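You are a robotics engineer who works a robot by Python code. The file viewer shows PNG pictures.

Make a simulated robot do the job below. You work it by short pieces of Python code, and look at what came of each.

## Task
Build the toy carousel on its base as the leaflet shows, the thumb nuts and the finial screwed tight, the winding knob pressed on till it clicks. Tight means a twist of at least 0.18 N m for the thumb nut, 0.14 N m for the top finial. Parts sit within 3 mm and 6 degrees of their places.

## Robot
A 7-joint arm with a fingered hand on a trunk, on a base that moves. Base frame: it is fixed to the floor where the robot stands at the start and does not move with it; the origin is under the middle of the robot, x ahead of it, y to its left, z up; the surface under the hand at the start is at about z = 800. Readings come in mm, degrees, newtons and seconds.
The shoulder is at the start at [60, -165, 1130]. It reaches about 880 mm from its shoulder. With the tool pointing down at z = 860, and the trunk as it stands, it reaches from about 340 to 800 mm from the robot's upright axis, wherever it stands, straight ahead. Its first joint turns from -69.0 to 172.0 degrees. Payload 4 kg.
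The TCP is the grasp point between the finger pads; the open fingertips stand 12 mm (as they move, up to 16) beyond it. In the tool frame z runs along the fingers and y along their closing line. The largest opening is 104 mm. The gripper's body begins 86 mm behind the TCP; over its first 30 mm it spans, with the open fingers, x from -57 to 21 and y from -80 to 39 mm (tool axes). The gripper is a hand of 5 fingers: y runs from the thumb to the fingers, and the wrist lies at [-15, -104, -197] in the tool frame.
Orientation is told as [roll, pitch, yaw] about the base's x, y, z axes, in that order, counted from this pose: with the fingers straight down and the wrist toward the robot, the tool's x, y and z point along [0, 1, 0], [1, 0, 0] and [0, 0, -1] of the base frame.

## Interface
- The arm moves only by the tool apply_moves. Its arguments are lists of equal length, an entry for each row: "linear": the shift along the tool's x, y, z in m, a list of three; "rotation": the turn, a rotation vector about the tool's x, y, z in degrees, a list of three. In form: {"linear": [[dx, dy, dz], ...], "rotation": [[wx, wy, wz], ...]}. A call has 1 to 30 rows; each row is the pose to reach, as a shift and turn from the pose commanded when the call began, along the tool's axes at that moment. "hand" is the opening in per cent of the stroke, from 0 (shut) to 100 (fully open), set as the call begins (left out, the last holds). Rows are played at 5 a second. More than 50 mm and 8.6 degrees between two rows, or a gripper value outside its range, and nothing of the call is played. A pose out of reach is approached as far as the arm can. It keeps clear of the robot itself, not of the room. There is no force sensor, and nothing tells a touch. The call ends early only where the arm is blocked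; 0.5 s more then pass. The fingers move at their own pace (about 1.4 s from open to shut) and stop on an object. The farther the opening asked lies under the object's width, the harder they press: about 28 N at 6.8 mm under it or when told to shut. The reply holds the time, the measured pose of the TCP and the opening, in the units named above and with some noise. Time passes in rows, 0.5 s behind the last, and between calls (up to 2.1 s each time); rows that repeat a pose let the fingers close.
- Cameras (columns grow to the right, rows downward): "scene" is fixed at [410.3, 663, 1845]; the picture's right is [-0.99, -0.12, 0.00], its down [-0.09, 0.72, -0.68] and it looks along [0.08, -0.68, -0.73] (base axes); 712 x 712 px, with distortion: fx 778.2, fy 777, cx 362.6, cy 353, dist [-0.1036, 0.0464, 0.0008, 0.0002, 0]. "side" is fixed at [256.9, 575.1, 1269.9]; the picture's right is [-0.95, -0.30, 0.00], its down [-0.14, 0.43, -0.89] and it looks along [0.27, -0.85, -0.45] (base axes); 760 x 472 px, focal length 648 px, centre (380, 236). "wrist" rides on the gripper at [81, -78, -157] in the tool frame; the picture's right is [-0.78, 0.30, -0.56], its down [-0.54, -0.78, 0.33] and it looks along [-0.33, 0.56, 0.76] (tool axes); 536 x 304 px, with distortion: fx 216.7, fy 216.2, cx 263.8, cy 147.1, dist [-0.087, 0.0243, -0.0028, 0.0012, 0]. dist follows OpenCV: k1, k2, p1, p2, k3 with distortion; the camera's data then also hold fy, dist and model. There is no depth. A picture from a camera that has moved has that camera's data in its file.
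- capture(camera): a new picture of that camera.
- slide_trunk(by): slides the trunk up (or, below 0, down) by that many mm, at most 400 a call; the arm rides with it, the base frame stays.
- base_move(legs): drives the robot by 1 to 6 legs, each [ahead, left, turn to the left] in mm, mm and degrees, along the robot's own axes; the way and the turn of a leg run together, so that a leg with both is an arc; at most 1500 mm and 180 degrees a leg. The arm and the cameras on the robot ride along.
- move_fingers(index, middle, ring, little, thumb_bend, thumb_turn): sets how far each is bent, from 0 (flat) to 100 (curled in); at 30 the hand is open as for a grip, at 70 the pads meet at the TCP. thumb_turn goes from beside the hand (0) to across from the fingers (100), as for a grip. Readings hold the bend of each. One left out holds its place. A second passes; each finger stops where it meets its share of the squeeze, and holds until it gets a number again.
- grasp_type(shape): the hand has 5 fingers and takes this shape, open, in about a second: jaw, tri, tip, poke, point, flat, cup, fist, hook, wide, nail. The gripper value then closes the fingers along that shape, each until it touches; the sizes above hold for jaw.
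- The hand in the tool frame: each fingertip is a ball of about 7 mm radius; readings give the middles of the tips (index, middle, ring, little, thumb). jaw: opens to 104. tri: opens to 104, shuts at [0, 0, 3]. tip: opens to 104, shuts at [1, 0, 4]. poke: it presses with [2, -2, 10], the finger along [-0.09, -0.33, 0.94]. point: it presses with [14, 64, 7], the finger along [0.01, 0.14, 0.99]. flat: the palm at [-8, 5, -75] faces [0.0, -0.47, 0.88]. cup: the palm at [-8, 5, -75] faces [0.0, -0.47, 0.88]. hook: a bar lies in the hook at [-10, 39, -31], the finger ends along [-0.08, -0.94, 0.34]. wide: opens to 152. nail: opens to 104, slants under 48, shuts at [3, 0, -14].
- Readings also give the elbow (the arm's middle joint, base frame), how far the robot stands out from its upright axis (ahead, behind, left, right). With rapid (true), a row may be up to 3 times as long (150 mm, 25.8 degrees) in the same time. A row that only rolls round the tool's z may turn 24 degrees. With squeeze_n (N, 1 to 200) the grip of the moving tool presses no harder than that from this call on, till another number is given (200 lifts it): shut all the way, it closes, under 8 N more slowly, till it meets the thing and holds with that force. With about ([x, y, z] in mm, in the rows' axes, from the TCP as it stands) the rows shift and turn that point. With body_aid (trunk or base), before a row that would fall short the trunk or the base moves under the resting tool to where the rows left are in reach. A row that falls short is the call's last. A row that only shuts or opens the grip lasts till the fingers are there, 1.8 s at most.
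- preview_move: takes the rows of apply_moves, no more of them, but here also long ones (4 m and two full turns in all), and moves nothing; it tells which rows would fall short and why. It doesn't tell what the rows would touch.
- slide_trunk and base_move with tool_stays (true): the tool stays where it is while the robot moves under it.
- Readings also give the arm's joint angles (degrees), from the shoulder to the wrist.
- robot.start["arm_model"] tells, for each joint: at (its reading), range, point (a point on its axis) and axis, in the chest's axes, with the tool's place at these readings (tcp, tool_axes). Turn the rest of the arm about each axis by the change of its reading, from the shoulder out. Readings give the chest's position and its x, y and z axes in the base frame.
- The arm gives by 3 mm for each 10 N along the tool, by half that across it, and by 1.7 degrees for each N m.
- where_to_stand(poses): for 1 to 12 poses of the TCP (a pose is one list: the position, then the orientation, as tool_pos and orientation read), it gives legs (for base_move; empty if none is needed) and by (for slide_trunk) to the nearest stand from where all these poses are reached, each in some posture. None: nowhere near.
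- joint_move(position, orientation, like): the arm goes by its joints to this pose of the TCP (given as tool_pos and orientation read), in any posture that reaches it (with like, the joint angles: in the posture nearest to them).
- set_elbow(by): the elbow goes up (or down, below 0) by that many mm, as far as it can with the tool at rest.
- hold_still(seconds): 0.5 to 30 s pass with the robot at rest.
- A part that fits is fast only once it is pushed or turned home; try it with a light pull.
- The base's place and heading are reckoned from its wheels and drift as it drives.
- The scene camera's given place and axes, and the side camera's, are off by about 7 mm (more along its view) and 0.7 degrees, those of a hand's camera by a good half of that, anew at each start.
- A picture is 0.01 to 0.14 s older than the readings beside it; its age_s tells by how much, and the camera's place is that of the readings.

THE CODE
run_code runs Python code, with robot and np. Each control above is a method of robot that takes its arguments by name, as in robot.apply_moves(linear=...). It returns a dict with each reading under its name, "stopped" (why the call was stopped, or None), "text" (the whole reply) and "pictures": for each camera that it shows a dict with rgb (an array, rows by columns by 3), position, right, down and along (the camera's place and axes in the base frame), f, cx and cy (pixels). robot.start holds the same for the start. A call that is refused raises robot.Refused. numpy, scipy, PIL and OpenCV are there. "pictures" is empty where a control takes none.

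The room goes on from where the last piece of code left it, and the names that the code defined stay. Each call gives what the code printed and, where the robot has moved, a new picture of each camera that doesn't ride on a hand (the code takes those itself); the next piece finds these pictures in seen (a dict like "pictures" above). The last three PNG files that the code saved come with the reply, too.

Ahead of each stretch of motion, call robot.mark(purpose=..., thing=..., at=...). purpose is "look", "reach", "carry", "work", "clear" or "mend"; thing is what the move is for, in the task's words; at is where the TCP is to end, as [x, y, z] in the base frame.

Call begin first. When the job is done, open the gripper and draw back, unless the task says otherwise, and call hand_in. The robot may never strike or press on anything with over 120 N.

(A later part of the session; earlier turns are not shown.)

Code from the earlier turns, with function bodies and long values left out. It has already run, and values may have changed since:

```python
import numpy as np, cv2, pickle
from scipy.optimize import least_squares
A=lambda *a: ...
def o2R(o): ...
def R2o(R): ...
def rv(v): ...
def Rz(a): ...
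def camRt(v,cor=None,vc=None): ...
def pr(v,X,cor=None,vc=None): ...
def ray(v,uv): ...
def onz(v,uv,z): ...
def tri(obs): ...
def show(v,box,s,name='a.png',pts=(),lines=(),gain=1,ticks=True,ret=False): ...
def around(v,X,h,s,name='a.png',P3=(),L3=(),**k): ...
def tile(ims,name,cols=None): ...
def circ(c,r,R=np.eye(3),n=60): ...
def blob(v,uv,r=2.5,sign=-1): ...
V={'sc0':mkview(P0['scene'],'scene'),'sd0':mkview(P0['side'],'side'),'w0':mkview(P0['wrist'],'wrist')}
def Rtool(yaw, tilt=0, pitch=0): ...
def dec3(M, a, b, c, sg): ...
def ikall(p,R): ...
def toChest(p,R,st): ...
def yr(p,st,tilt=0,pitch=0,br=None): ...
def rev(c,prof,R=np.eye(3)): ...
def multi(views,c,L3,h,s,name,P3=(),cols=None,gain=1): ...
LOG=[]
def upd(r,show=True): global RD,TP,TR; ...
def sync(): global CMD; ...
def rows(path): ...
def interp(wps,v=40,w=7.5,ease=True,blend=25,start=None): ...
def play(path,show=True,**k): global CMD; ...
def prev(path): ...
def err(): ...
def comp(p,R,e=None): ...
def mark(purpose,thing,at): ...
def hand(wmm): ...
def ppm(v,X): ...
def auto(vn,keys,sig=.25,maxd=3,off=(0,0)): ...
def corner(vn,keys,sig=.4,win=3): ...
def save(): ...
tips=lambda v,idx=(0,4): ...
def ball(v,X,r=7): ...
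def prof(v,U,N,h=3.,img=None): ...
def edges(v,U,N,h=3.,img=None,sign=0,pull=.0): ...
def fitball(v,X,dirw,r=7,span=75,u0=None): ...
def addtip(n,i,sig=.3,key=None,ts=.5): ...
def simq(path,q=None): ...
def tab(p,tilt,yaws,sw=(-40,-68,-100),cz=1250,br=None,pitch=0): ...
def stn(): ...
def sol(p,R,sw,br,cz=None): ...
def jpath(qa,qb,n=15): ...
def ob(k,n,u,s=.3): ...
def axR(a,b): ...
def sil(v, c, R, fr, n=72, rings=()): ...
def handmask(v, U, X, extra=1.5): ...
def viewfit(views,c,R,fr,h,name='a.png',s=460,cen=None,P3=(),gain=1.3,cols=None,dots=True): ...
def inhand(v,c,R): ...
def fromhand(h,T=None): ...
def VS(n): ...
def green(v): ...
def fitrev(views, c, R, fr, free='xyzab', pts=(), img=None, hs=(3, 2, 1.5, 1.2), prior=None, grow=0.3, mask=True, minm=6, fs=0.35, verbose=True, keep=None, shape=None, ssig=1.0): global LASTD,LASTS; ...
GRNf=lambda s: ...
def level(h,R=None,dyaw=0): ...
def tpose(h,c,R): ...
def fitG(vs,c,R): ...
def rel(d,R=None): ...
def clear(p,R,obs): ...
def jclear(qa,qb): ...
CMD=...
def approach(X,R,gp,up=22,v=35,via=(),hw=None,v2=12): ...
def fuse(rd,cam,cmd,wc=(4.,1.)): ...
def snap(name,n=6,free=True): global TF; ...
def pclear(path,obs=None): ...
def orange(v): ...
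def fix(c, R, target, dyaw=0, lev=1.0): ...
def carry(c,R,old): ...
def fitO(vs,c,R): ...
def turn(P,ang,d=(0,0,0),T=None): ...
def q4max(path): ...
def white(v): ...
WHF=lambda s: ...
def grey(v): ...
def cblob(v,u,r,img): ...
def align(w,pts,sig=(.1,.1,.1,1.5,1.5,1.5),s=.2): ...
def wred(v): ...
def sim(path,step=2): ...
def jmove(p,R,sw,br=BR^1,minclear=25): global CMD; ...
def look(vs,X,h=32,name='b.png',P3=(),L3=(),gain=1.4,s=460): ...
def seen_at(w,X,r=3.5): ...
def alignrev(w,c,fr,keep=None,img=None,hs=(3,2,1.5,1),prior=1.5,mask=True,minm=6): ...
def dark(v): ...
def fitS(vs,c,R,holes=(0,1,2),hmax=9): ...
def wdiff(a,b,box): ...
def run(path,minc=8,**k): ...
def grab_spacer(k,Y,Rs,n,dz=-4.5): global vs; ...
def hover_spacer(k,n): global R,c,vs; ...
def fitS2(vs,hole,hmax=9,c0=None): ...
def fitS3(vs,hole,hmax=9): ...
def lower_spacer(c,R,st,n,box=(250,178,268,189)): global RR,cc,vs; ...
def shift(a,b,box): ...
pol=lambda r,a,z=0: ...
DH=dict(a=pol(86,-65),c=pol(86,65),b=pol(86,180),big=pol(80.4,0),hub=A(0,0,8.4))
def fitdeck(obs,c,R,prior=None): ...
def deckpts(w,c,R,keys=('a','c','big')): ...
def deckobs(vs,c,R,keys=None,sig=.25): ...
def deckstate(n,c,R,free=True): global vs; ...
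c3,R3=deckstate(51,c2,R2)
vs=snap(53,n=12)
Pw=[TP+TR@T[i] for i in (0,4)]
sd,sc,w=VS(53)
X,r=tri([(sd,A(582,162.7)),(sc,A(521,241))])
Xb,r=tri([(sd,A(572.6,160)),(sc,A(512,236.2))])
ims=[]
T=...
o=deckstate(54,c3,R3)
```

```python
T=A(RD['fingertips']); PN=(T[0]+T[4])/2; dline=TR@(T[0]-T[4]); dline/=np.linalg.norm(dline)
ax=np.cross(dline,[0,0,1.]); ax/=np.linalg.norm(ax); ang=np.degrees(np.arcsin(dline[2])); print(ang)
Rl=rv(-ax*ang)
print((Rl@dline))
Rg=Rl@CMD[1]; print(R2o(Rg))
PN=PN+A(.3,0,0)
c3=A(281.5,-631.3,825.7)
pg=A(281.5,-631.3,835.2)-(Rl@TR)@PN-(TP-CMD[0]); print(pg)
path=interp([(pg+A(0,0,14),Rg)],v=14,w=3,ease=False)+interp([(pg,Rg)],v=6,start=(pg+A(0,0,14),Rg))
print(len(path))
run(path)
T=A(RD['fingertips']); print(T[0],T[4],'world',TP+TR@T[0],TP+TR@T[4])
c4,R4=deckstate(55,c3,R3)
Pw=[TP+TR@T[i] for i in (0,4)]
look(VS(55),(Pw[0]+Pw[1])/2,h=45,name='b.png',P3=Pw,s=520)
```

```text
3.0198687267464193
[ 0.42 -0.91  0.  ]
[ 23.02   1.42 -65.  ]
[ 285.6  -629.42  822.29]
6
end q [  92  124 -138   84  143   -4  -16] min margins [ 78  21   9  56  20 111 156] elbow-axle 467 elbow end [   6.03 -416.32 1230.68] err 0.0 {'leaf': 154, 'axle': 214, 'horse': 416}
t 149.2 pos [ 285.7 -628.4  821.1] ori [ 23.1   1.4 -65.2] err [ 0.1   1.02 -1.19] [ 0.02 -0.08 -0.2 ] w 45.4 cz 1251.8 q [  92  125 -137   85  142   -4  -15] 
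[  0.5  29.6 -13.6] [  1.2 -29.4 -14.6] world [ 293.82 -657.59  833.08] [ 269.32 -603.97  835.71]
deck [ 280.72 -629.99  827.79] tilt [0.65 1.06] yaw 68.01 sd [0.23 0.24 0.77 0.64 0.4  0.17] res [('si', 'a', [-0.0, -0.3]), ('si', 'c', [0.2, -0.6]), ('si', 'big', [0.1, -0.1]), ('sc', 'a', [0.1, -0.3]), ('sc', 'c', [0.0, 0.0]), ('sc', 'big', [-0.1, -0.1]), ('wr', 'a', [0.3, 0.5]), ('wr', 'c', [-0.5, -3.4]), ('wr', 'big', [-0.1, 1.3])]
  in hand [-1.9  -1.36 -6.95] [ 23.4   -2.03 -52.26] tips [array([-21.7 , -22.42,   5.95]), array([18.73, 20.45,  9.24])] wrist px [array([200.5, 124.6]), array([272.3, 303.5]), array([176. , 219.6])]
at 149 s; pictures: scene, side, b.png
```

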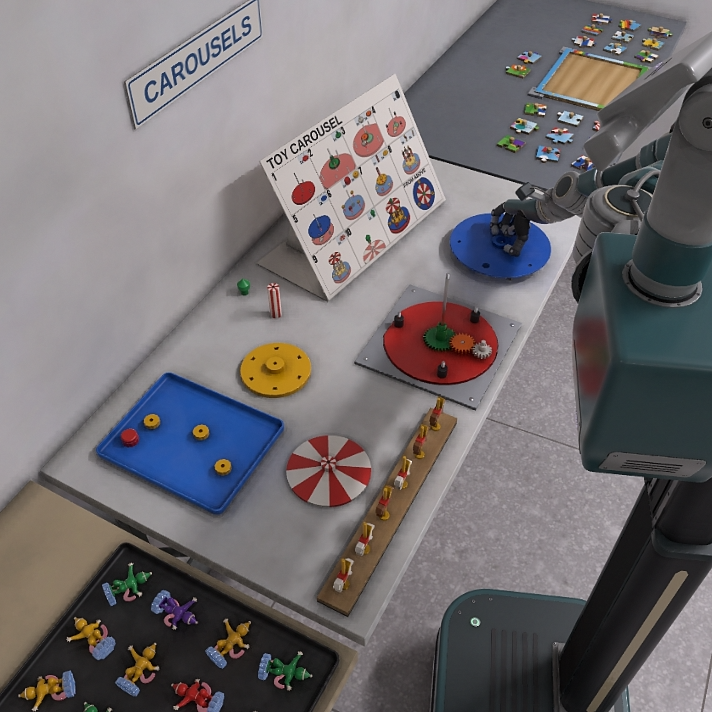

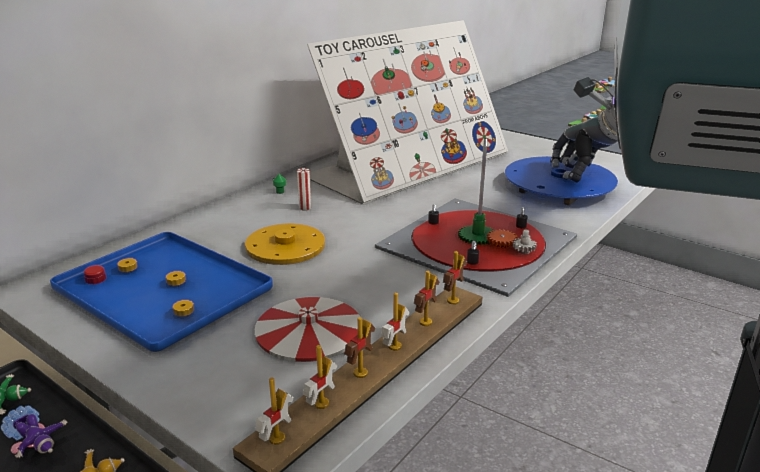

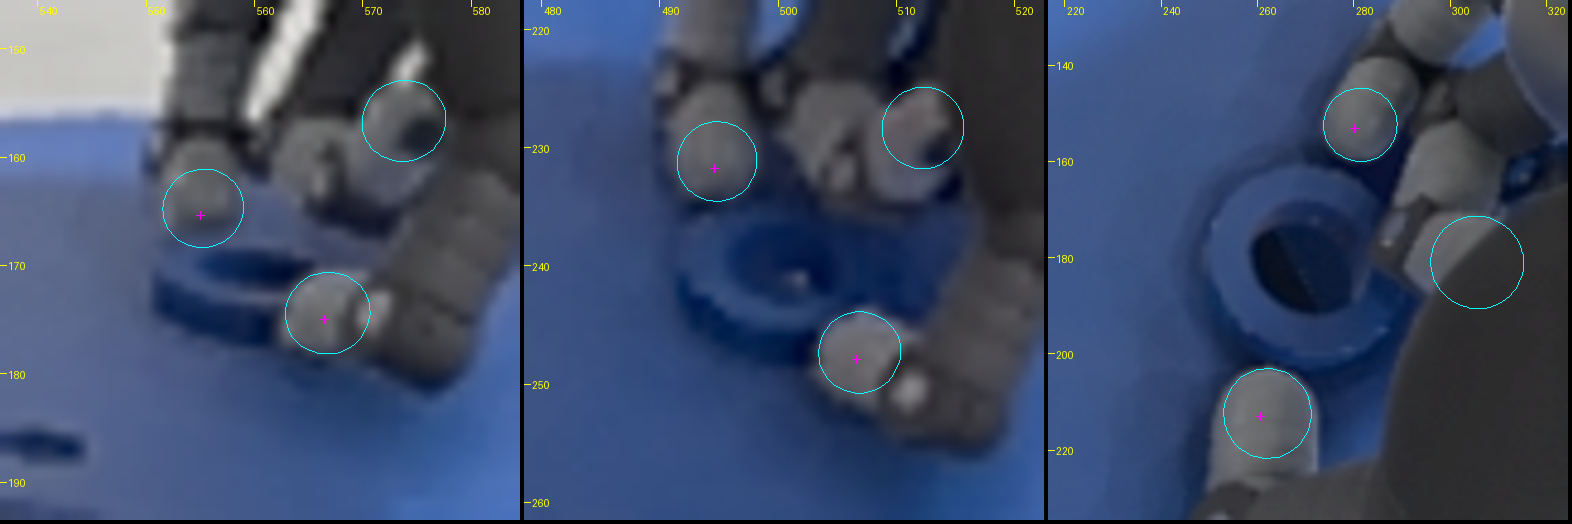

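```python
w0,w1=V['w53'],V['w55']
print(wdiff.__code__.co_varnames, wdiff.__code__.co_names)
for nm,box in dict(index=(272,143,288,160),thumb=(250,204,272,224),body=(310,105,345,160)).items():
    try: print(nm,wdiff(w0,w1,box))
    except Exception as e: print(e)
L3=[circ(c3+A(0,0,8.4),17),circ(c3+A(0,0,8.4),10),circ(c3,104)]
show(w1,(130,90,400,304),5,'a.png',lines=[pr(w1,l) for l in L3],pts=[pr(w1,c3+R3@h) for h in DH.values()],gain=1.5)
tile([show(v,(235,130,315,230),9,ret=True,gain=1.6) for v in (w0,w1)],'b.png')
print(DH)
```

```text
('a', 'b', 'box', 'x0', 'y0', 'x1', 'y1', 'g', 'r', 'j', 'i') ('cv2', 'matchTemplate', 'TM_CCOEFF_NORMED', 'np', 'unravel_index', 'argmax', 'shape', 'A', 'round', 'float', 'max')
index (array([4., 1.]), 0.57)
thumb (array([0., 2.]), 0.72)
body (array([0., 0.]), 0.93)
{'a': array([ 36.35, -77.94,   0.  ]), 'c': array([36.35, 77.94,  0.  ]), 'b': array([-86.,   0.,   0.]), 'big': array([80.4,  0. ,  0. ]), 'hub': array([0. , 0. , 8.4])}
at 149 s; pictures: a.png, b.png
```

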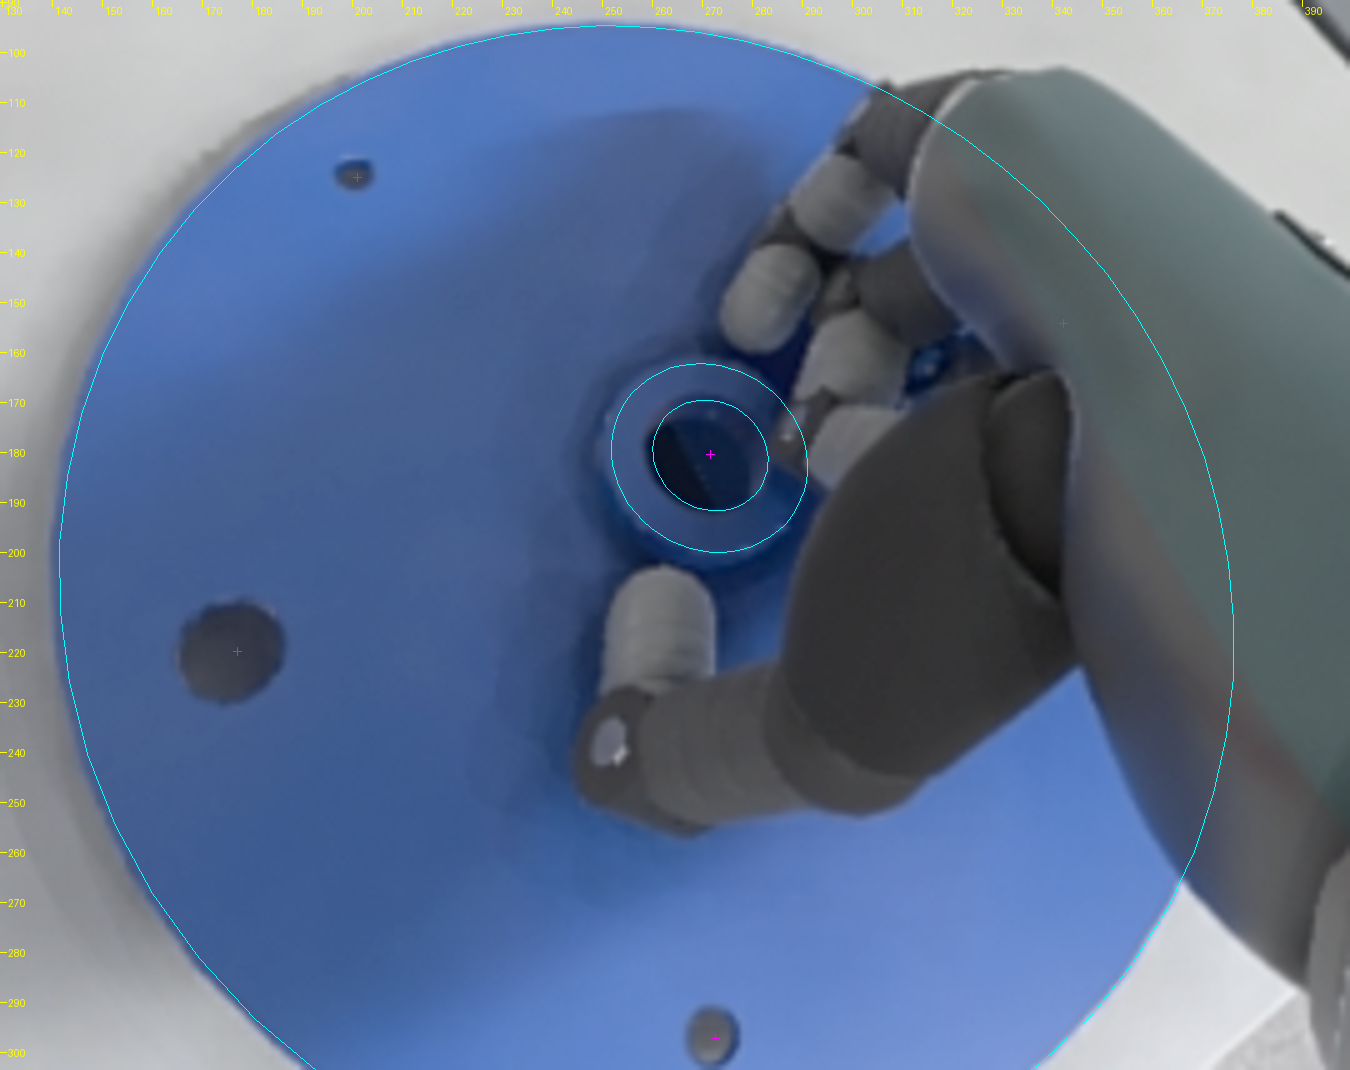

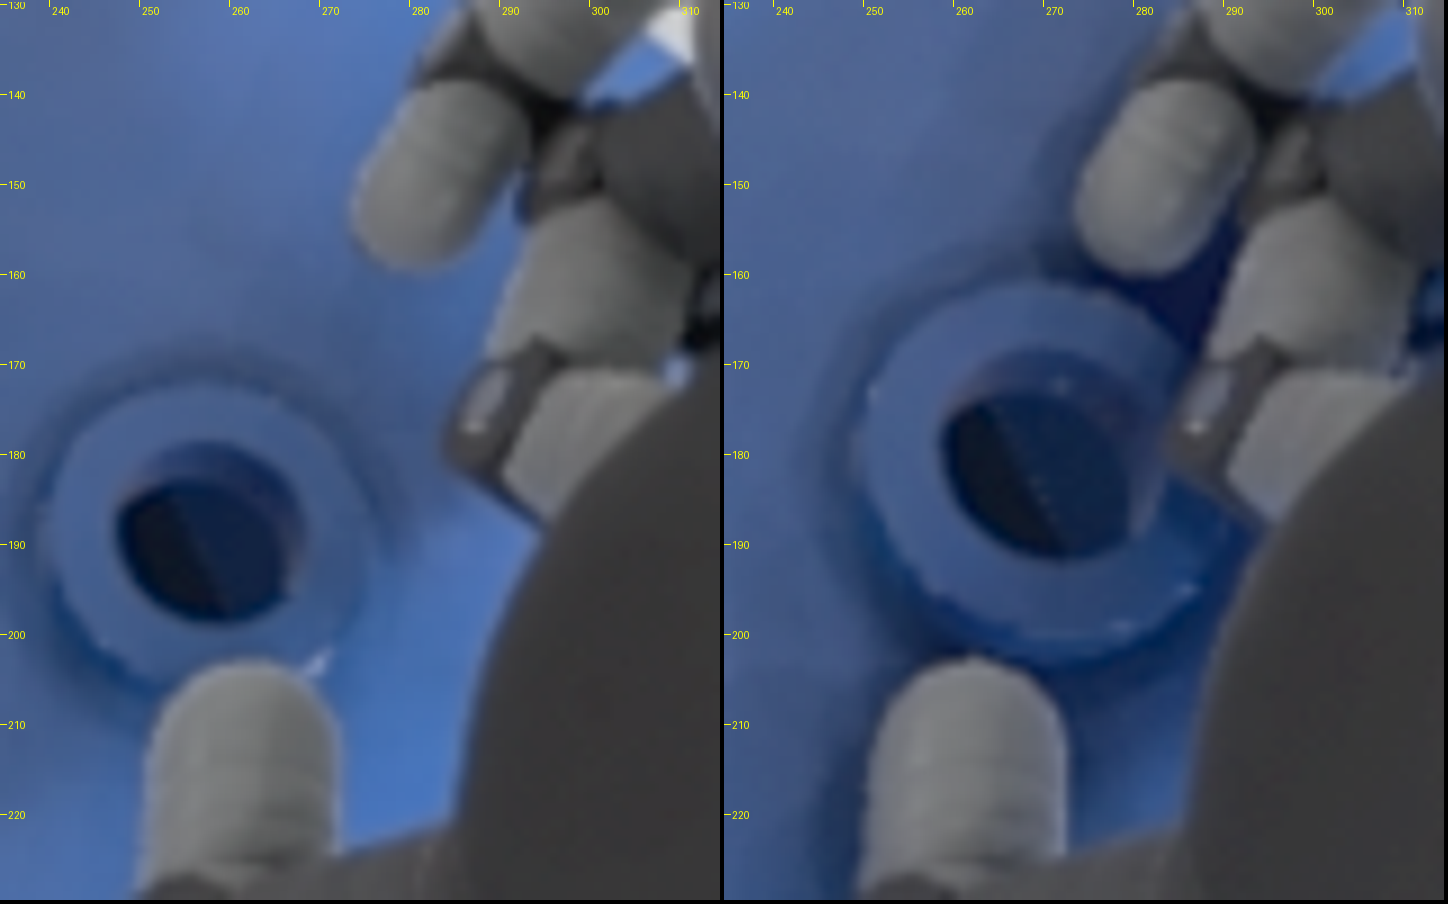

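```python
def holepx(w,c,R,keys=('a','c','big')):
    out={}
    for k in keys:
        X=c+R@DH[k]; u=pr(w,X); r=(9.2 if k=='big' else 3.7)*ppm(w,X)
        H,W=w['rgb'].shape[:2]
        # ring fit on the top edge of the hole
        a=np.linspace(0,2*np.pi,40,endpoint=False); rad=(8.5 if k=='big' else 3.5)
        U=pr(w,X+(np.c_[np.cos(a),np.sin(a),0*a]*rad)@R.T); N=np.roll(U,-1,0)-np.roll(U,1,0); N=np.c_[N[:,1],-N[:,0]]; N/=np.linalg.norm(N,axis=1)[:,None]
        if ((U-u)*N).sum()<0: N=-N
        s=np.zeros(3); img=w['rgb'][...,2].astype(float)-w['rgb'][...,0]*.7
        for h in (3,2,1.2):
            Uc=U+s[:2]+s[2]*N; e,m=edges(w,Uc,N,h,img,1); wt=np.minimum(m/8,1)*(Uc[:,1]<H-2)
            s=s+least_squares(lambda s:wt*(N@s[:2]+s[2]-e),[0,0,0],loss='cauchy',f_scale=.3).x
        out[k]=u+s[:2]
    return out
def relpose(w,c,R,keys=('a','c','big'),rs=.12):
    hp=holepx(w,c,R,keys)
    def f(x): return np.concatenate([(pr(w,c+x[:3]+rv(x[3:])@R@DH[k])-hp[k])/.15 for k in hp]+[x[3:]/rs])
    s=least_squares(f,np.zeros(6)); return c+s.x[:3],rv(s.x[3:])@R,s.fun
def onray(w,u,p):
    t,d=ray(w,u); return t+d*((p-t)@d)
for n in (53,55):
    w=V['w%d'%n]; w.pop('vc',None); c,R,f=relpose(w,c3,R3); p,Rt=w['T']
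    B=[]
    for i,dirw in ((A(.8,29.1,-14),A(0,-1,0)),(A(.95,-29.35,-13.75),A(0,1,0))):
        u,e=fitball(w,p+Rt@i,Rt@dirw); X=onray(w,u,p+Rt@i); B.append(X); print('  ball',u,e,Rt.T@(X-p),'rel deck',X-c)
    print(n,c-c3,f,'mid rel',(B[0]+B[1])/2-c)
```

```text
ball [280.83 151.83] 0.1276741111118791 [  1.41  29.53 -13.99] rel deck [  5.32 -26.97  42.84]
  ball [262.05 211.94] 0.23675453607852448 [  0.94 -28.91 -13.91] rel deck [-19.66  25.85  41.06]
53 [ 0.34  0.02 -0.02] [-1.41 -0.23 -0.67  1.    1.9  -0.88  0.15  0.28  0.34] mid rel [-7.17 -0.56 41.95]
  ball [281.19 152.25] 0.0711189193425008 [  0.96  29.31 -14.07] rel deck [ 11.5  -27.05   8.61]
  ball [262.48 212.  ] 0.2907393617360938 [  0.66 -28.85 -14.09] rel deck [-13.22  25.59   9.88]
55 [0.55 0.3  0.43] [-1.58 -0.06 -0.59  1.1   1.94 -1.11  0.12  0.12  0.33] mid rel [-0.86 -0.73  9.24]
at 149 s; pictures: none, as the robot has not moved
```

```python
PN=A(.9,0,-14)
ax=TR[:,1].copy(); ax[2]=0; ax/=np.linalg.norm(ax); axp=np.cross(ax,[0,0,1.])
Rn=rv(axp*1.3)@CMD[1]; print(R2o(Rn))
P0=CMD[0]+CMD[1]@PN; pn=P0+A(.9,.6,-1.2)-Rn@PN
play([(pn,Rn)])
play([(pn,Rn)]*4,hand=0,squeeze_n=7)
print(RD['fingertips'][0],RD['fingertips'][4])
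def grip_state(n,c,R):
    vs=snap(n,n=8); w=vs[2]; c_,R_,f=relpose(w,c,R); p,Rt=w['T']; T=A(RD['fingertips']); B=[]
    for i,dirw in ((T[0],A(0,-1,0)),(T[4],A(0,1,0))):
        u,e=fitball(w,p+Rt@i,Rt@dirw); X=onray(w,u,p+Rt@i); B.append(X); print('  ball',u,round(e,2),Rt.T@(X-p),'rel deck',X-c_)
    print(n,'deck',c_,'res',f,'mid rel',(B[0]+B[1])/2-c_,'sep',np.linalg.norm(B[0]-B[1]),'holes',holepx(w,c_,R_))
    return c_,R_
grip_state(56,c3,R3)
tile([show(V[k],(235,130,315,230),8,ret=True,gain=1.6) for k in ('w55','w56')],'a.png')
look(VS(56)[:2],c3+A(0,0,9),h=45,name='b.png',s=520)
```

```text
[ 23.01   0.12 -65.  ]
t 149.9 pos [ 287.2 -628.2  820.3] ori [ 23.2   0.1 -65.1] err [ 0.58  0.89 -0.79] [ 0.06 -0.18 -0.1 ] w 45.2 cz 1251.8 q [  93  126 -138   86  142   -2  -16] 
t 151.4 pos [ 286.8 -628.5  819.9] ori [ 23.1   0.1 -65.1] err [ 0.18  0.59 -1.19] [ 0.02 -0.09 -0.1 ] w 30.2 cz 1251.8 q [  93  126 -138   86  142   -2  -16] 
[2.4, 20.8, -13.3] [2.9, -23.7, -14.8]
  ball [278.46 157.9 ] 0.19 [  2.07  22.09 -14.41] rel deck [ 12.32 -19.92   8.87]
  ball [263.87 203.91] 0.16 [  2.41 -22.99 -15.36] rel deck [-6.74 20.93  9.96]
56 deck [ 280.07 -630.66  826.07] res [-1.78 -0.38 -0.61  0.88  2.11 -0.65  0.28  0.34 -0.33] mid rel [2.79 0.51 9.42] sep 45.0963465750689 holes {'a': array([202.79, 126.29]), 'c': array([276.07, 300.79]), 'big': array([177.91, 221.78])}
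at 151 s; pictures: scene, side, a.png, b.png
```

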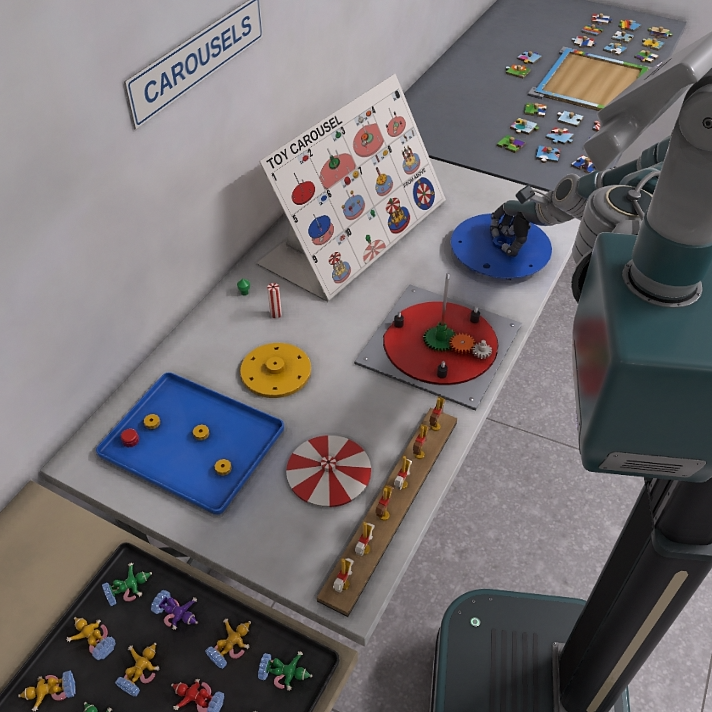

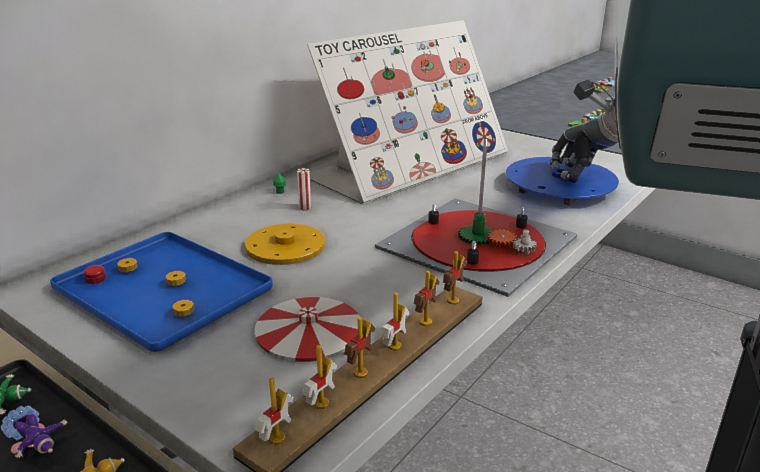

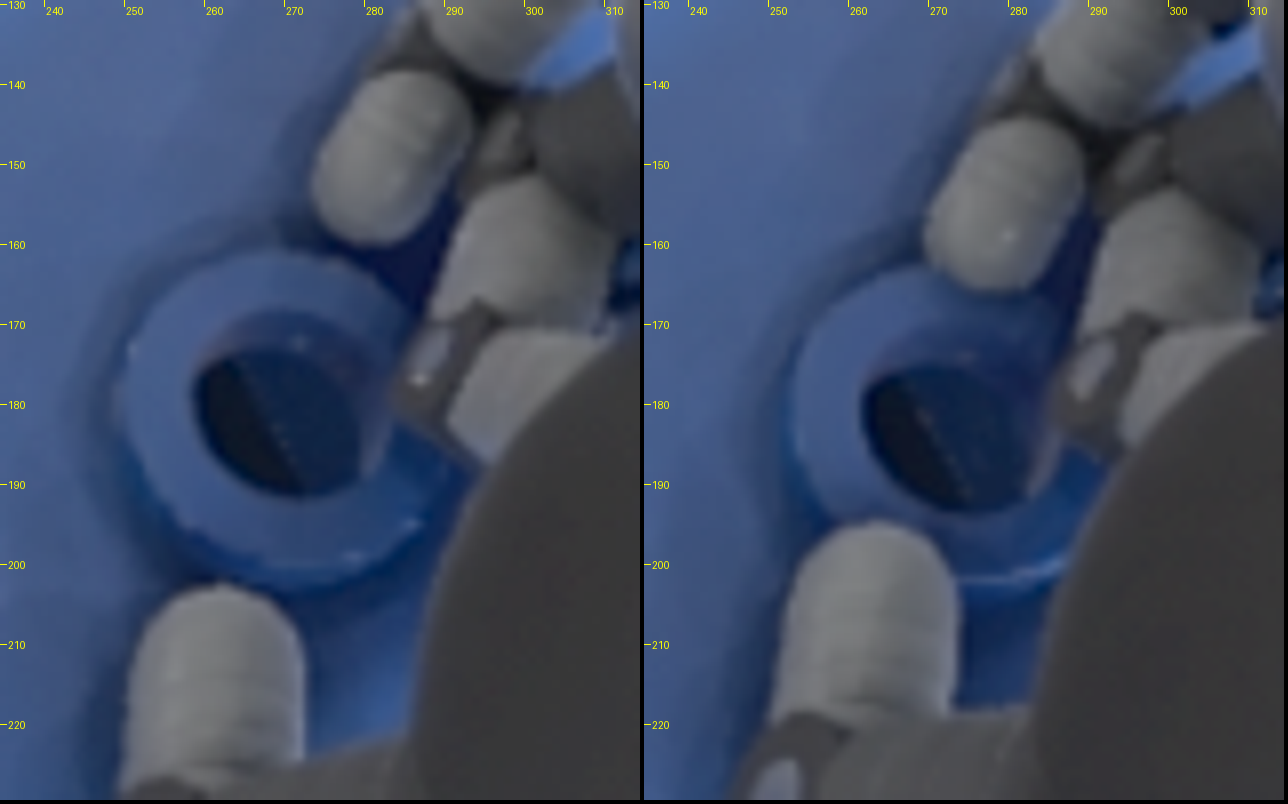

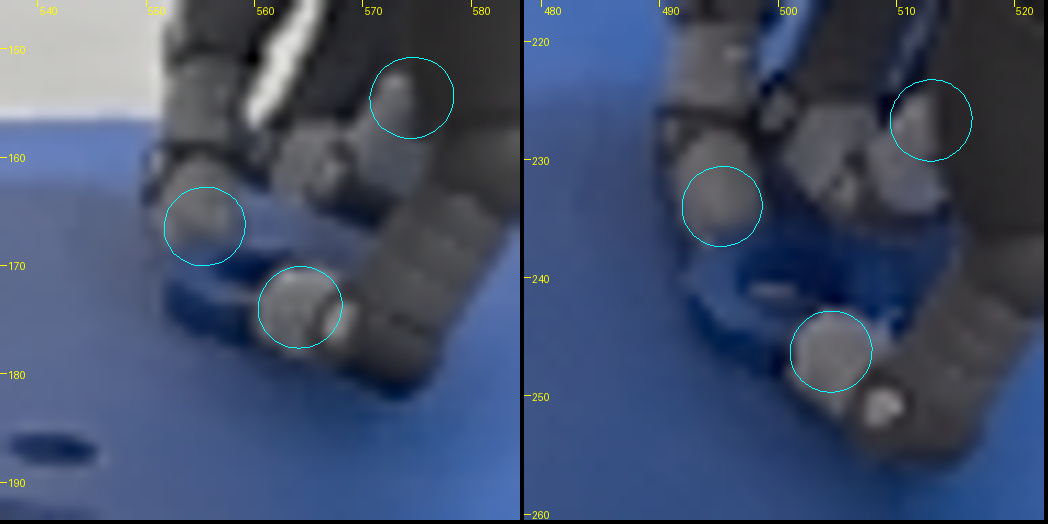

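```python
c5,R5=relpose(V['w56'],c3,R3)[:2]; old=CMD
play([(CMD[0]+A(0,0,2),CMD[1]),(CMD[0]+A(0,0,5),CMD[1])])
print(RD['fingertips'][0],RD['fingertips'][4])
c6,R6=grip_state(57,c5+A(0,0,4),R5)
deckstate(57,c6,R6)
tile([show(V[k],(235,130,315,230),8,ret=True,gain=1.6) for k in ('w56','w57')],'a.png')
tile([around(V[k],c3,(75,40),8,ret=True,gain=1.3) for k in ('sd56','sd57')],'b.png',1)
```

```text
t 152.3 pos [ 287.2 -629.4  825.6] ori [ 23.1   0.1 -65. ] err [ 0.58 -0.31 -0.49] [ 0.02 -0.09 -0.  ] w 19.3 cz 1251.8 q [  91  126 -137   86  142   -2  -16] 
[3.3, 12.9, -16.4] [1.7, -17.2, -16.1]
  ball [275.56 165.47] 0.08 [  3.45  12.54 -16.08] rel deck [ 8.2  -9.54 15.49]
  ball [267.46 196.2 ] 0.18 [  2.01 -16.24 -16.36] rel deck [-5.25 15.95 15.22]
57 deck [ 280.92 -632.42  826.44] res [-5.42 -7.02 -6.27  3.06 11.18  2.19  4.01  5.77  2.52] mid rel [ 1.47  3.2  15.36] sep 28.819679712049265 holes {'a': array([204.06, 129.82]), 'c': array([278.92, 297.53]), 'big': array([178.34, 220.41])}
deck [ 293.36 -617.21  861.55] tilt [23.5  36.22] yaw 83.03 sd [0.3  0.32 0.94 0.65 0.49 0.29] res [('si', 'a', [-11.1, -14.5]), ('si', 'c', [22.2, 0.3]), ('si', 'big', [-3.9, -0.8]), ('sc', 'a', [-1.0, -10.9]), ('sc', 'c', [-6.2, -8.7]), ('sc', 'big', [-2.7, 7.2]), ('wr', 'a', [0.3, 13.9]), ('wr', 'c', [-0.1, -0.0]), ('wr', 'big', [0.4, 1.0])]
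  in hand [ 24.28  -8.13 -28.5 ] [ 48.42 -22.95 -20.28] tips [array([ -3.88,  -9.35, -30.44]), array([ 14.04,  12.46, -19.84])] wrist px [array([196.8, 122.8]), array([276. , 304.4]), array([194.6, 231.1])]
at 152 s; pictures: scene, side, a.png, b.png
```

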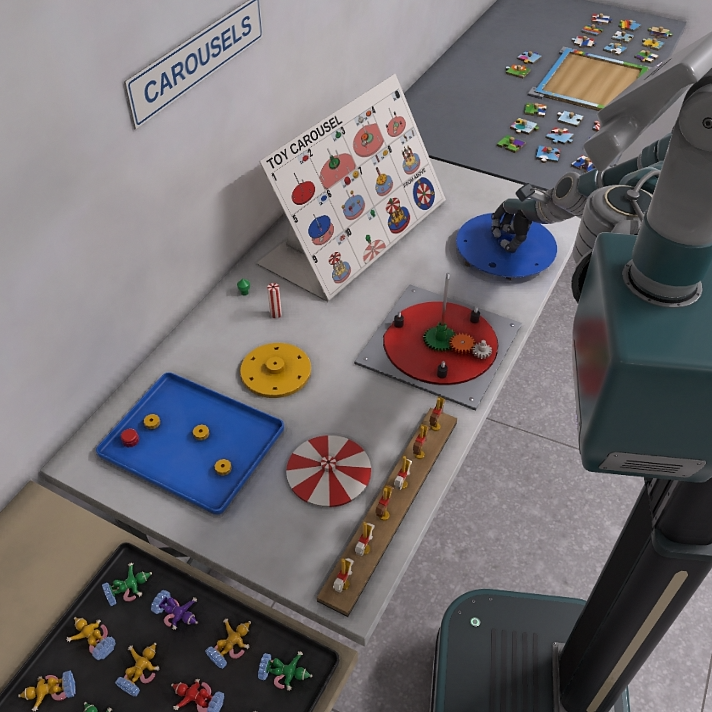

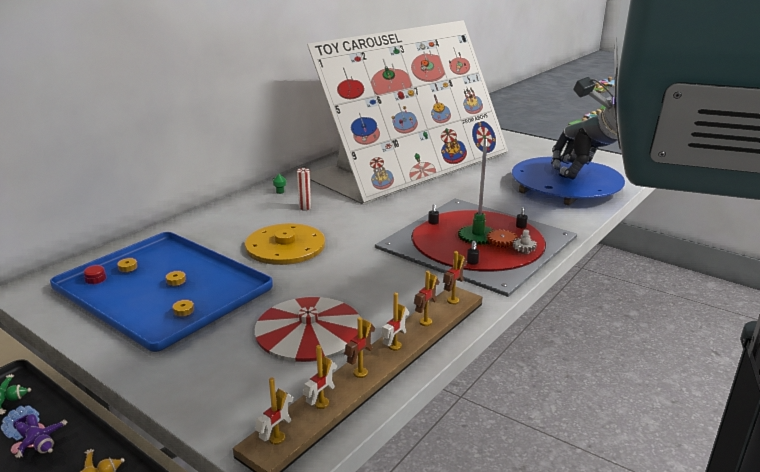

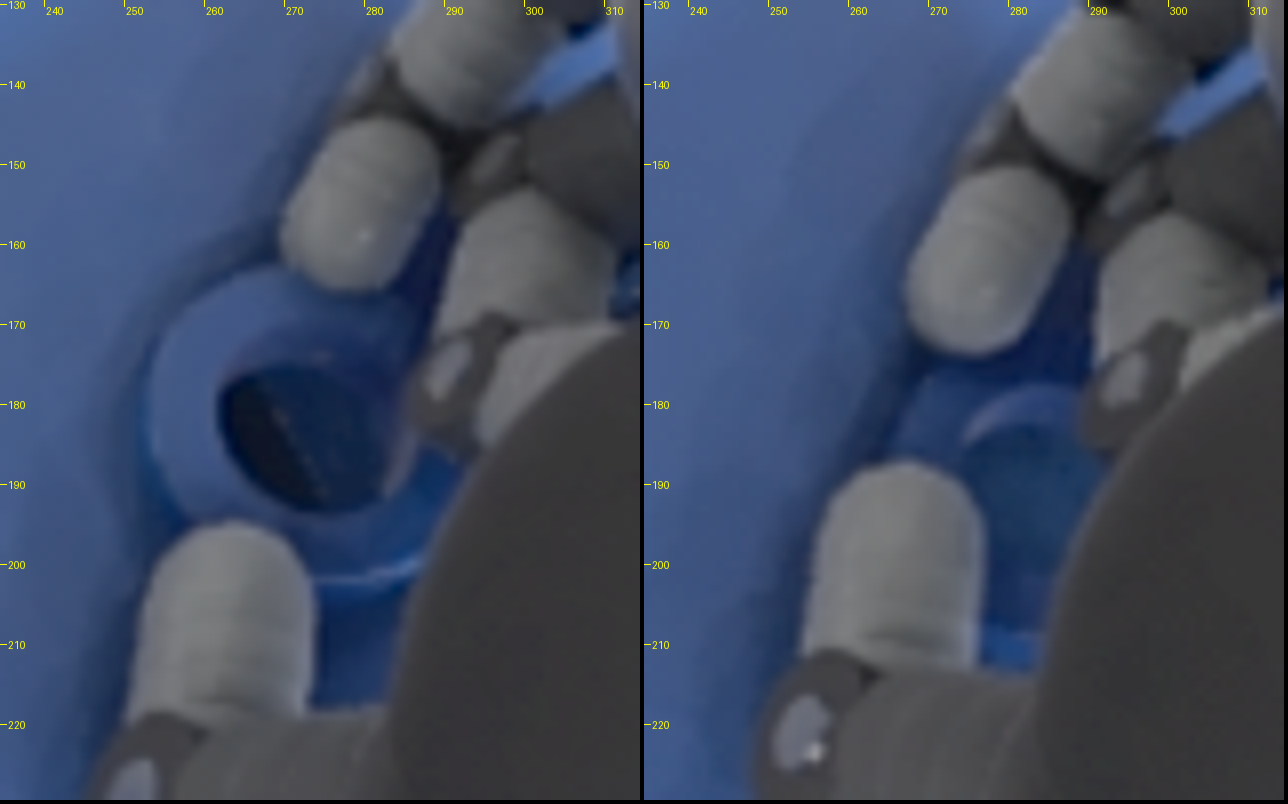

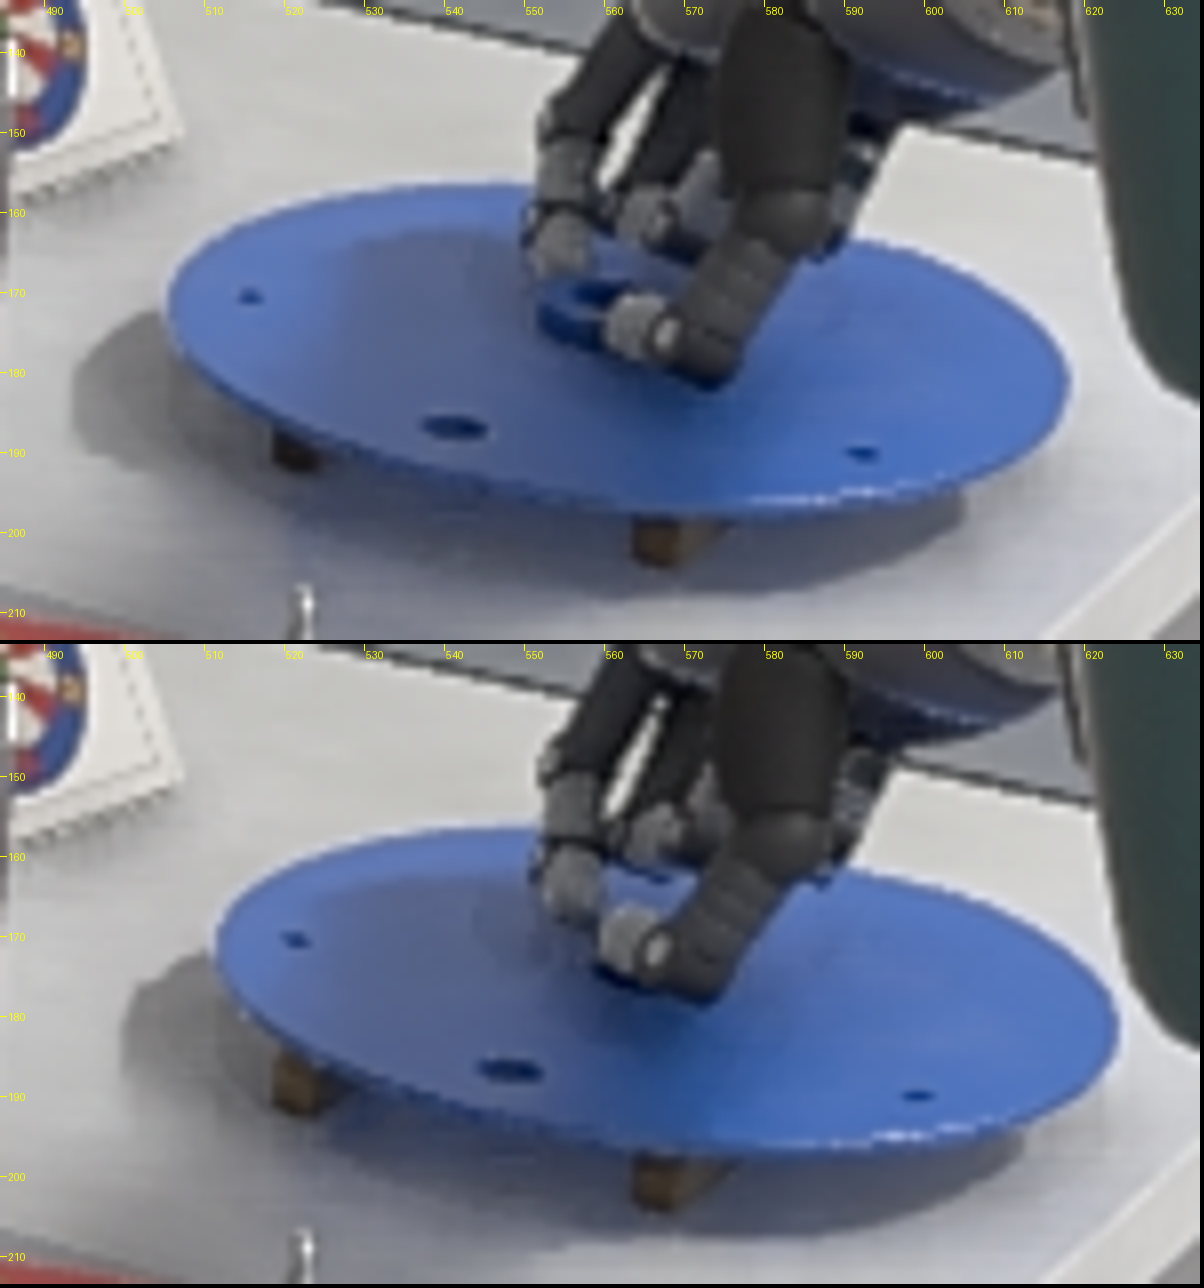

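```python
sd,sc,w=VS(57)
cg=A(269.5,-636.5,825.7)
o=deckobs([sd,sc],cg,R3); r=fitdeck(o,cg,R3); print(r[0],np.degrees(r[1][:2,2]),np.degrees(np.arctan2(r[1][1,0],r[1][0,0])),r[2:] if len(r)>2 else '')
c7,R7=r[0],r[1]
for u in [(563.8,203.2),(568.6,204.2),(575,199),(518.7,191),(523.5,192.5)]:
    X=onz(sd,A(u),803); print(u,X,np.linalg.norm(X[:2]-c7[:2]),np.degrees(np.arctan2(*(X-c7)[1::-1])))
for u in [(650,192),(600,232),(520,300)]:
    print('edge?',onz(sd,A(u),803))
L3=[circ(c7,104),circ(c7+A(0,0,8.4),17)]
P3=[c7+R7@h for h in DH.values()]
tile([around(sd,c7,(95,45),6,ret=True,gain=1.3,L3=L3,P3=P3),around(sc,c7,(95,55),6,ret=True,gain=1.3,L3=L3,P3=P3)],'a.png',1)
print([ (k,V[k]['tips'][[0,4]].tolist()) for k in V if k[0]=='w' and 'tips' in V[k] and V[k]['tips'][0][1]>45])
```

```text
deck [ 267.96 -637.43  829.36] tilt [3.22 7.64] yaw 68.56 sd [0.34 1.4  1.22 1.07 0.53 0.39] res [('si', 'a', [0.1, 0.1]), ('si', 'c', [-0.0, 0.1]), ('si', 'big', [0.4, -0.5]), ('sc', 'a', [-0.0, -0.2]), ('sc', 'c', [-0.1, -0.2]), ('sc', 'big', [-0.3, 1.6])]
[ 267.96 -637.43  829.36] [3.22 7.64] 68.56024039870535 
(563.8, 203.2) [ 266.33 -546.02  803.  ] 91.43107772076874 91.02186215941737
(568.6, 204.2) [ 257.79 -544.08  803.  ] 93.90149579344974 96.21649082826956
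(575, 199) [ 247.98 -572.13  803.  ] 68.29505015151419 107.01301746581116
(518.7, 191) [ 351.16 -578.58  803.  ] 101.91415855309286 35.27363247686254
(523.5, 192.5) [ 341.67 -573.99  803.  ] 97.25355379548856 40.71835703502816
edge? [ 115.11 -650.27  803.  ]
edge? [ 201.88 -443.07  803.  ]
edge? [ 301.87 -190.92  803.  ]
[('w1', [[-0.6, 57.5, 2.7], [0.1, -59.1, 2.2]])]
at 152 s; pictures: a.png
```

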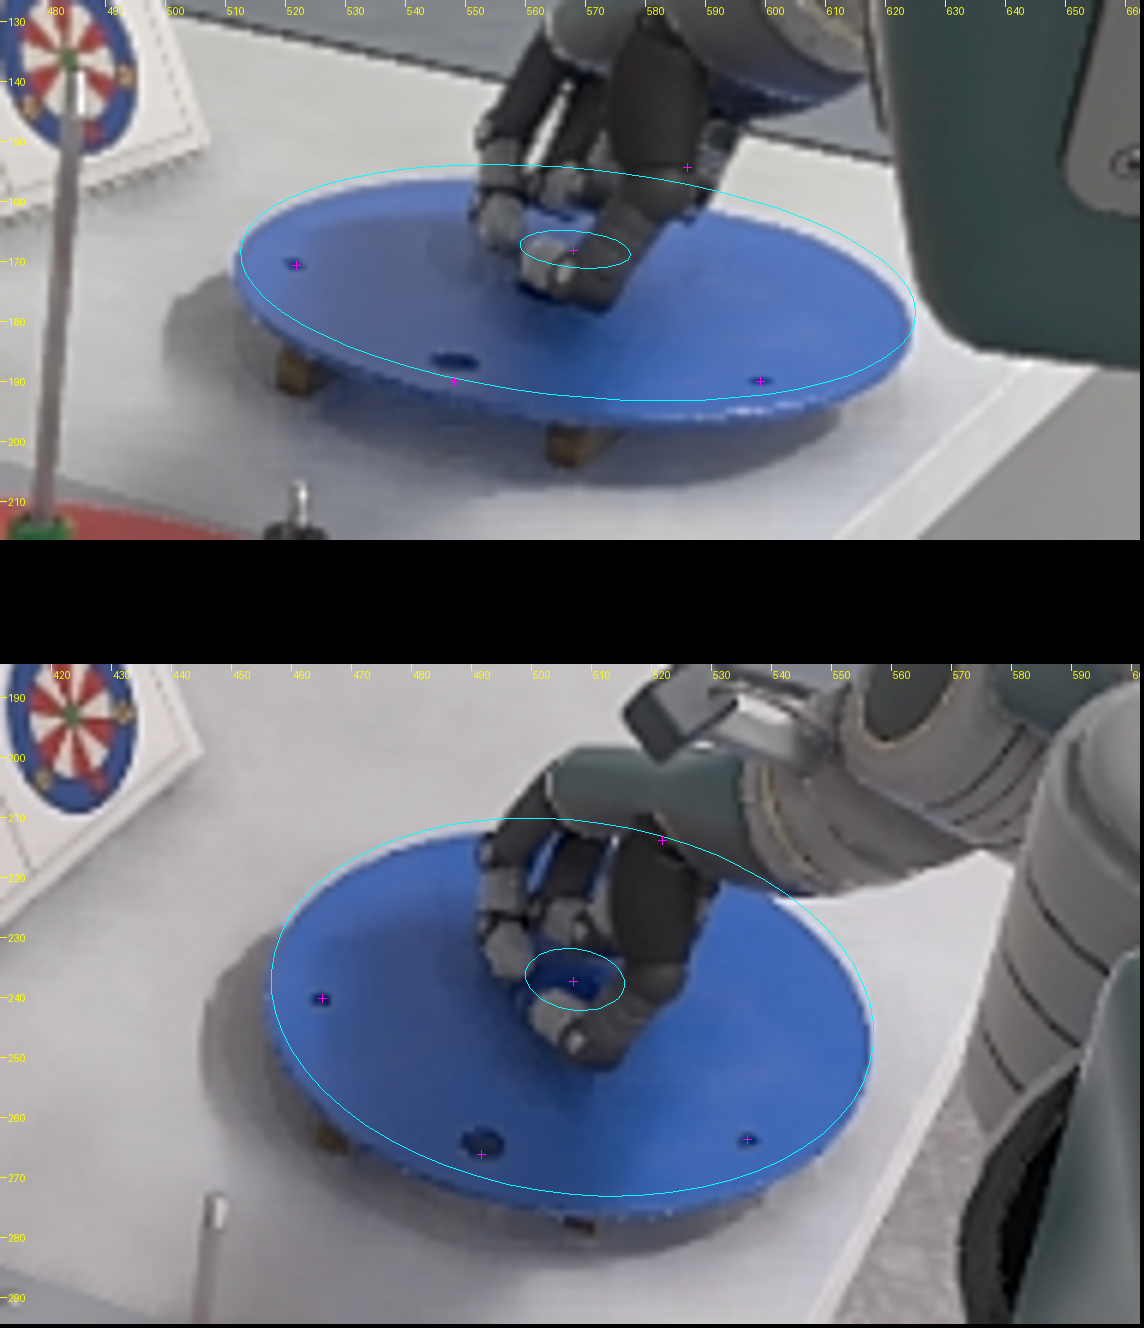

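```python
src='''
def blue(v): a=v['rgb'].astype(float); return a[...,2]-.5*(a[...,0]+a[...,1])
def deckrim(n=240):
    a=np.linspace(0,2*np.pi,n,endpoint=False); P=np.c_[DR*np.cos(a),DR*np.sin(a),0*a]; P[:,0]=np.maximum(P[:,0],-DF); return P
def deckedges(v,c,R):
    P=deckrim(); n=np.roll(P,-1,0)-np.roll(P,1,0); n=np.c_[n[:,1],-n[:,0],0*n[:,0]]; n/=np.linalg.norm(n,axis=1)[:,None]
    t=R.T@(camRt(v)[1]-c); near=((t-P)*n).sum(1)>0; L=P.copy(); L[near,2]=-DT
    U=pr(v,c+L@R.T); Tn=pr(v,c+(L+np.cross([0,0,1.],n))@R.T)-U; N=np.c_[Tn[:,1],-Tn[:,0]]; N/=np.linalg.norm(N,axis=1)[:,None]
    N*=np.sign(((U-pr(v,c))*N).sum(1))[:,None]
    return L,N,near
def holering(v,c,R,k,n=24):
    a=np.linspace(0,2*np.pi,n,endpoint=False); rad={'big':8.6,'hub':10}.get(k,3.6); L=DH[k]+np.c_[np.cos(a),np.sin(a),0*a]*rad
    U=pr(v,c+L@R.T); N=np.roll(U,-1,0)-np.roll(U,1,0); N=np.c_[N[:,1],-N[:,0]]; N/=np.linalg.norm(N,axis=1)[:,None]
    if ((U-U.mean(0))*N).sum()<0: N=-N
    return L,N
def graspR(Ti,Tt,az,slope,tilt):
    # tool rotation with the thumb->index line at azimuth az, rising by slope; tilt about that line
    y=(Ti-Tt)/np.linalg.norm(Ti-Tt); z=A(0,0,1.)-y[2]*y; z/=np.linalg.norm(z); F=np.c_[np.cross(y,z),y,z]
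    return Rtool(az,tilt,slope)@F.T
'''
open('lib9.py','w').write(src); DR=104.;DF=95.;DT=3.8; exec(src)
sd,sc,w=VS(57)
us=[onz(sd,blob(sd,A(521.5,170.5)),825.7),onz(sd,blob(sd,A(599,190)),825.7),onz(sd,blob(sd,A(548,186.7),5),825.7)]; print(us)
cg=A(268,-637.5,825.7); Rg_=Rz(68.5)
o=deckobs([sd,sc],cg,Rg_); c7,R7=fitdeck(o,cg,Rg_)[:2]
Ti,Tt=A(8,66,-1.),A(0,-67,-2.)
for psi in (-65,-80,-95):
    Rg=graspR(Ti,Tt,psi,5,23); pg=cg+Rz(psi)@A(24,0,7)-Rg@Ti; print(psi,pg,R2o(Rg),'thumb',pg+Rg@Tt)
    h=(Rg.T@(cg-pg),Rg.T@Rg_)
    def at(c,yaw): Rt=Rz(yaw)@h[1].T; return (A(c)-Rt@h[0],Rt)
    W=[(CMD[0]+A(0,0,32),CMD[1]),(pg+A(0,0,30),Rg),(pg,Rg),at(cg+A(0,0,40),68.5),at((300,-560,995),100),at((389.4,-350.2,995),160),at((389.4,-350.2,833),160)]
    for k in (3,6,7): sim(interp(W[:k]))
```

```text
[array([ 353.51, -628.1 ,  825.7 ]), array([ 208.69, -572.63,  825.7 ]), array([ 296.88, -559.44,  825.7 ])]
deck [ 270.41 -632.24  845.45] tilt [12.29 31.87] yaw 68.98 sd [0.35 1.91 1.31 1.25 0.71 0.43] res [('si', 'a', [0.1, 0.1]), ('si', 'c', [0.2, 0.1]), ('si', 'big', [-4.9, -0.1]), ('sc', 'a', [-0.0, -0.3]), ('sc', 'c', [0.0, -0.5]), ('sc', 'big', [0.2, 6.6])]
-65 [ 247.49 -600.9   823.98] [ 23.28  -4.04 -68.34] thumb [ 222.05 -538.95  821.09]
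end q [  93  135 -139   94  138    5  -18] min margins [ 77  12   8  48  21 110 154] elbow-axle 480 elbow end [ -43.23 -378.59 1225.07] err 0.0 {'leaf': 158, 'axle': 203, 'horse': 387}
end q [  87  128 -105  113  133  -59  -51] min margins [ 80   0  10  31  21  56 121] elbow-axle 481 elbow end [  -9.1  -407.01 1255.22] err 0.0 {'leaf': 158, 'axle': 14, 'horse': 229}
end q [  98  115 -141   98  145  -43  -77] min margins [72  1  6 31 19 59 95] elbow-axle 423 elbow end [  55.77 -440.41 1217.25] err 0.0 {'leaf': 158, 'axle': -2, 'horse': 203}
-80 [ 257.66 -596.83  823.98] [ 23.28  -4.04 -83.34] thumb [ 249.12 -530.41  821.09]
end q [  77  122 -140  101  152   29   -5] min margins [ 83  22   7  40  10  86 158] elbow-axle 479 elbow end [  16.57 -422.4  1273.22] err 0.0 {'leaf': 157, 'axle': 176, 'horse': 369}
end q [  72  133 -103  121  142  -40  -50] min margins [ 84   1   9  23   9  75 122] elbow-axle 481 elbow end [ -23.43 -389.19 1314.06] err 0.0 {'leaf': 158, 'axle': 14, 'horse': 228}
end q [  93  121 -140  106  148  -29  -72] min margins [ 77   1   7  23   9  77 100] elbow-axle 451 elbow end [  24.38 -426.4  1225.9 ] err 0.0 {'leaf': 158, 'axle': -1, 'horse': 202}
-95 [ 268.54 -595.55  823.98] [ 23.28  -4.04 -98.34] thumb [ 277.48 -529.18  821.09]
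end q [-31 106 -65 106 164  51  40] min margins [ 35  22  14  35   0  64 132] elbow-axle 388 elbow end [ 230.4  -459.61 1309.99] err 0.0 {'leaf': 158, 'axle': 157, 'horse': 334}
end q [-26 139 -75 130  81  62  36] min margins [ 40   8  14  14   0  50 117] elbow-axle 400 elbow end [ 294.24 -367.37 1466.89] err 0.0 {'leaf': 158, 'axle': 14, 'horse': 220}
end q [-28 107 -62 114  87  46  20] min margins [ 38   9  14  14   0  52 118] elbow-axle 395 elbow end [ 230.4  -458.14 1317.81] err 0.0 {'leaf': 158, 'axle': -1, 'horse': 195}
at 152 s; pictures: none, as the robot has not moved
```

```python
cg=A(268.1,-634.3,825.7); Rg_=Rz(69.0); psi=-65
Rg=graspR(Ti,Tt,psi,5,23); pg=cg+Rz(psi)@A(24,0,7)-Rg@Ti
mark('mend','deck',pg)
path=interp([(CMD[0]+A(0,0,14),CMD[1]),(pg+A(0,0,36),Rg)],v=16,w=4)
print(len(path)); run(path,hand=hand(40))
upd(robot.move_fingers(index=25,middle=100,ring=100,little=100,thumb_bend=20,thumb_turn=100)); print(RD['fingertips'],RD['bend'])
vs=snap(58,n=10); T=A(RD['fingertips']); Pw=[TP+TR@T[i] for i in (0,4)]; print(Pw)
show(vs[2],(120,50,440,304),4,'a.png',pts=[pr(vs[2],p) for p in Pw],lines=[pr(vs[2],circ(cg,104))],gain=1.5)
look(vs[:2],(Pw[0]+Pw[1])/2+A(0,0,15),h=95,name='b.png',P3=Pw,s=720)
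```

```text
6
end q [  84  135 -132   99  141    6  -16] min margins [ 81  12  11  45  22 109 156] elbow-axle 474 elbow end [ -44.07 -378.97 1262.65] err 0.0 {'leaf': 155, 'axle': 207, 'horse': 395}
t 154.0 pos [ 247.3 -597.2  859. ] ori [ 23.   -3.8 -68.2] err [-0.29  0.5  -0.98] [0.12 0.35 0.13] w 40.8 cz 1251.8 q [  83  135 -132   99  139    6  -15] 
t 155.3 pos [ 247.4 -597.1  859. ] ori [ 23.   -3.8 -68.2] err [-0.19  0.6  -0.98] [0.12 0.35 0.13] w 40.8 cz 1251.8 q [  83  135 -132   99  139    6  -15] 
[[5.0, 21.2, -10.7], [-10.1, -4.4, -55.9], [-25.6, -8.2, -60.9], [-35.9, -9.1, -65.3], [6.9, -33.6, -6.7]] [70.0, 98.0, 99.0, 100.0, 38.0, 100.0]
[array([ 255.36, -615.86,  872.18]), array([ 238.2 , -564.04,  865.62])]
at 155 s; pictures: scene, side, a.png, b.png
```

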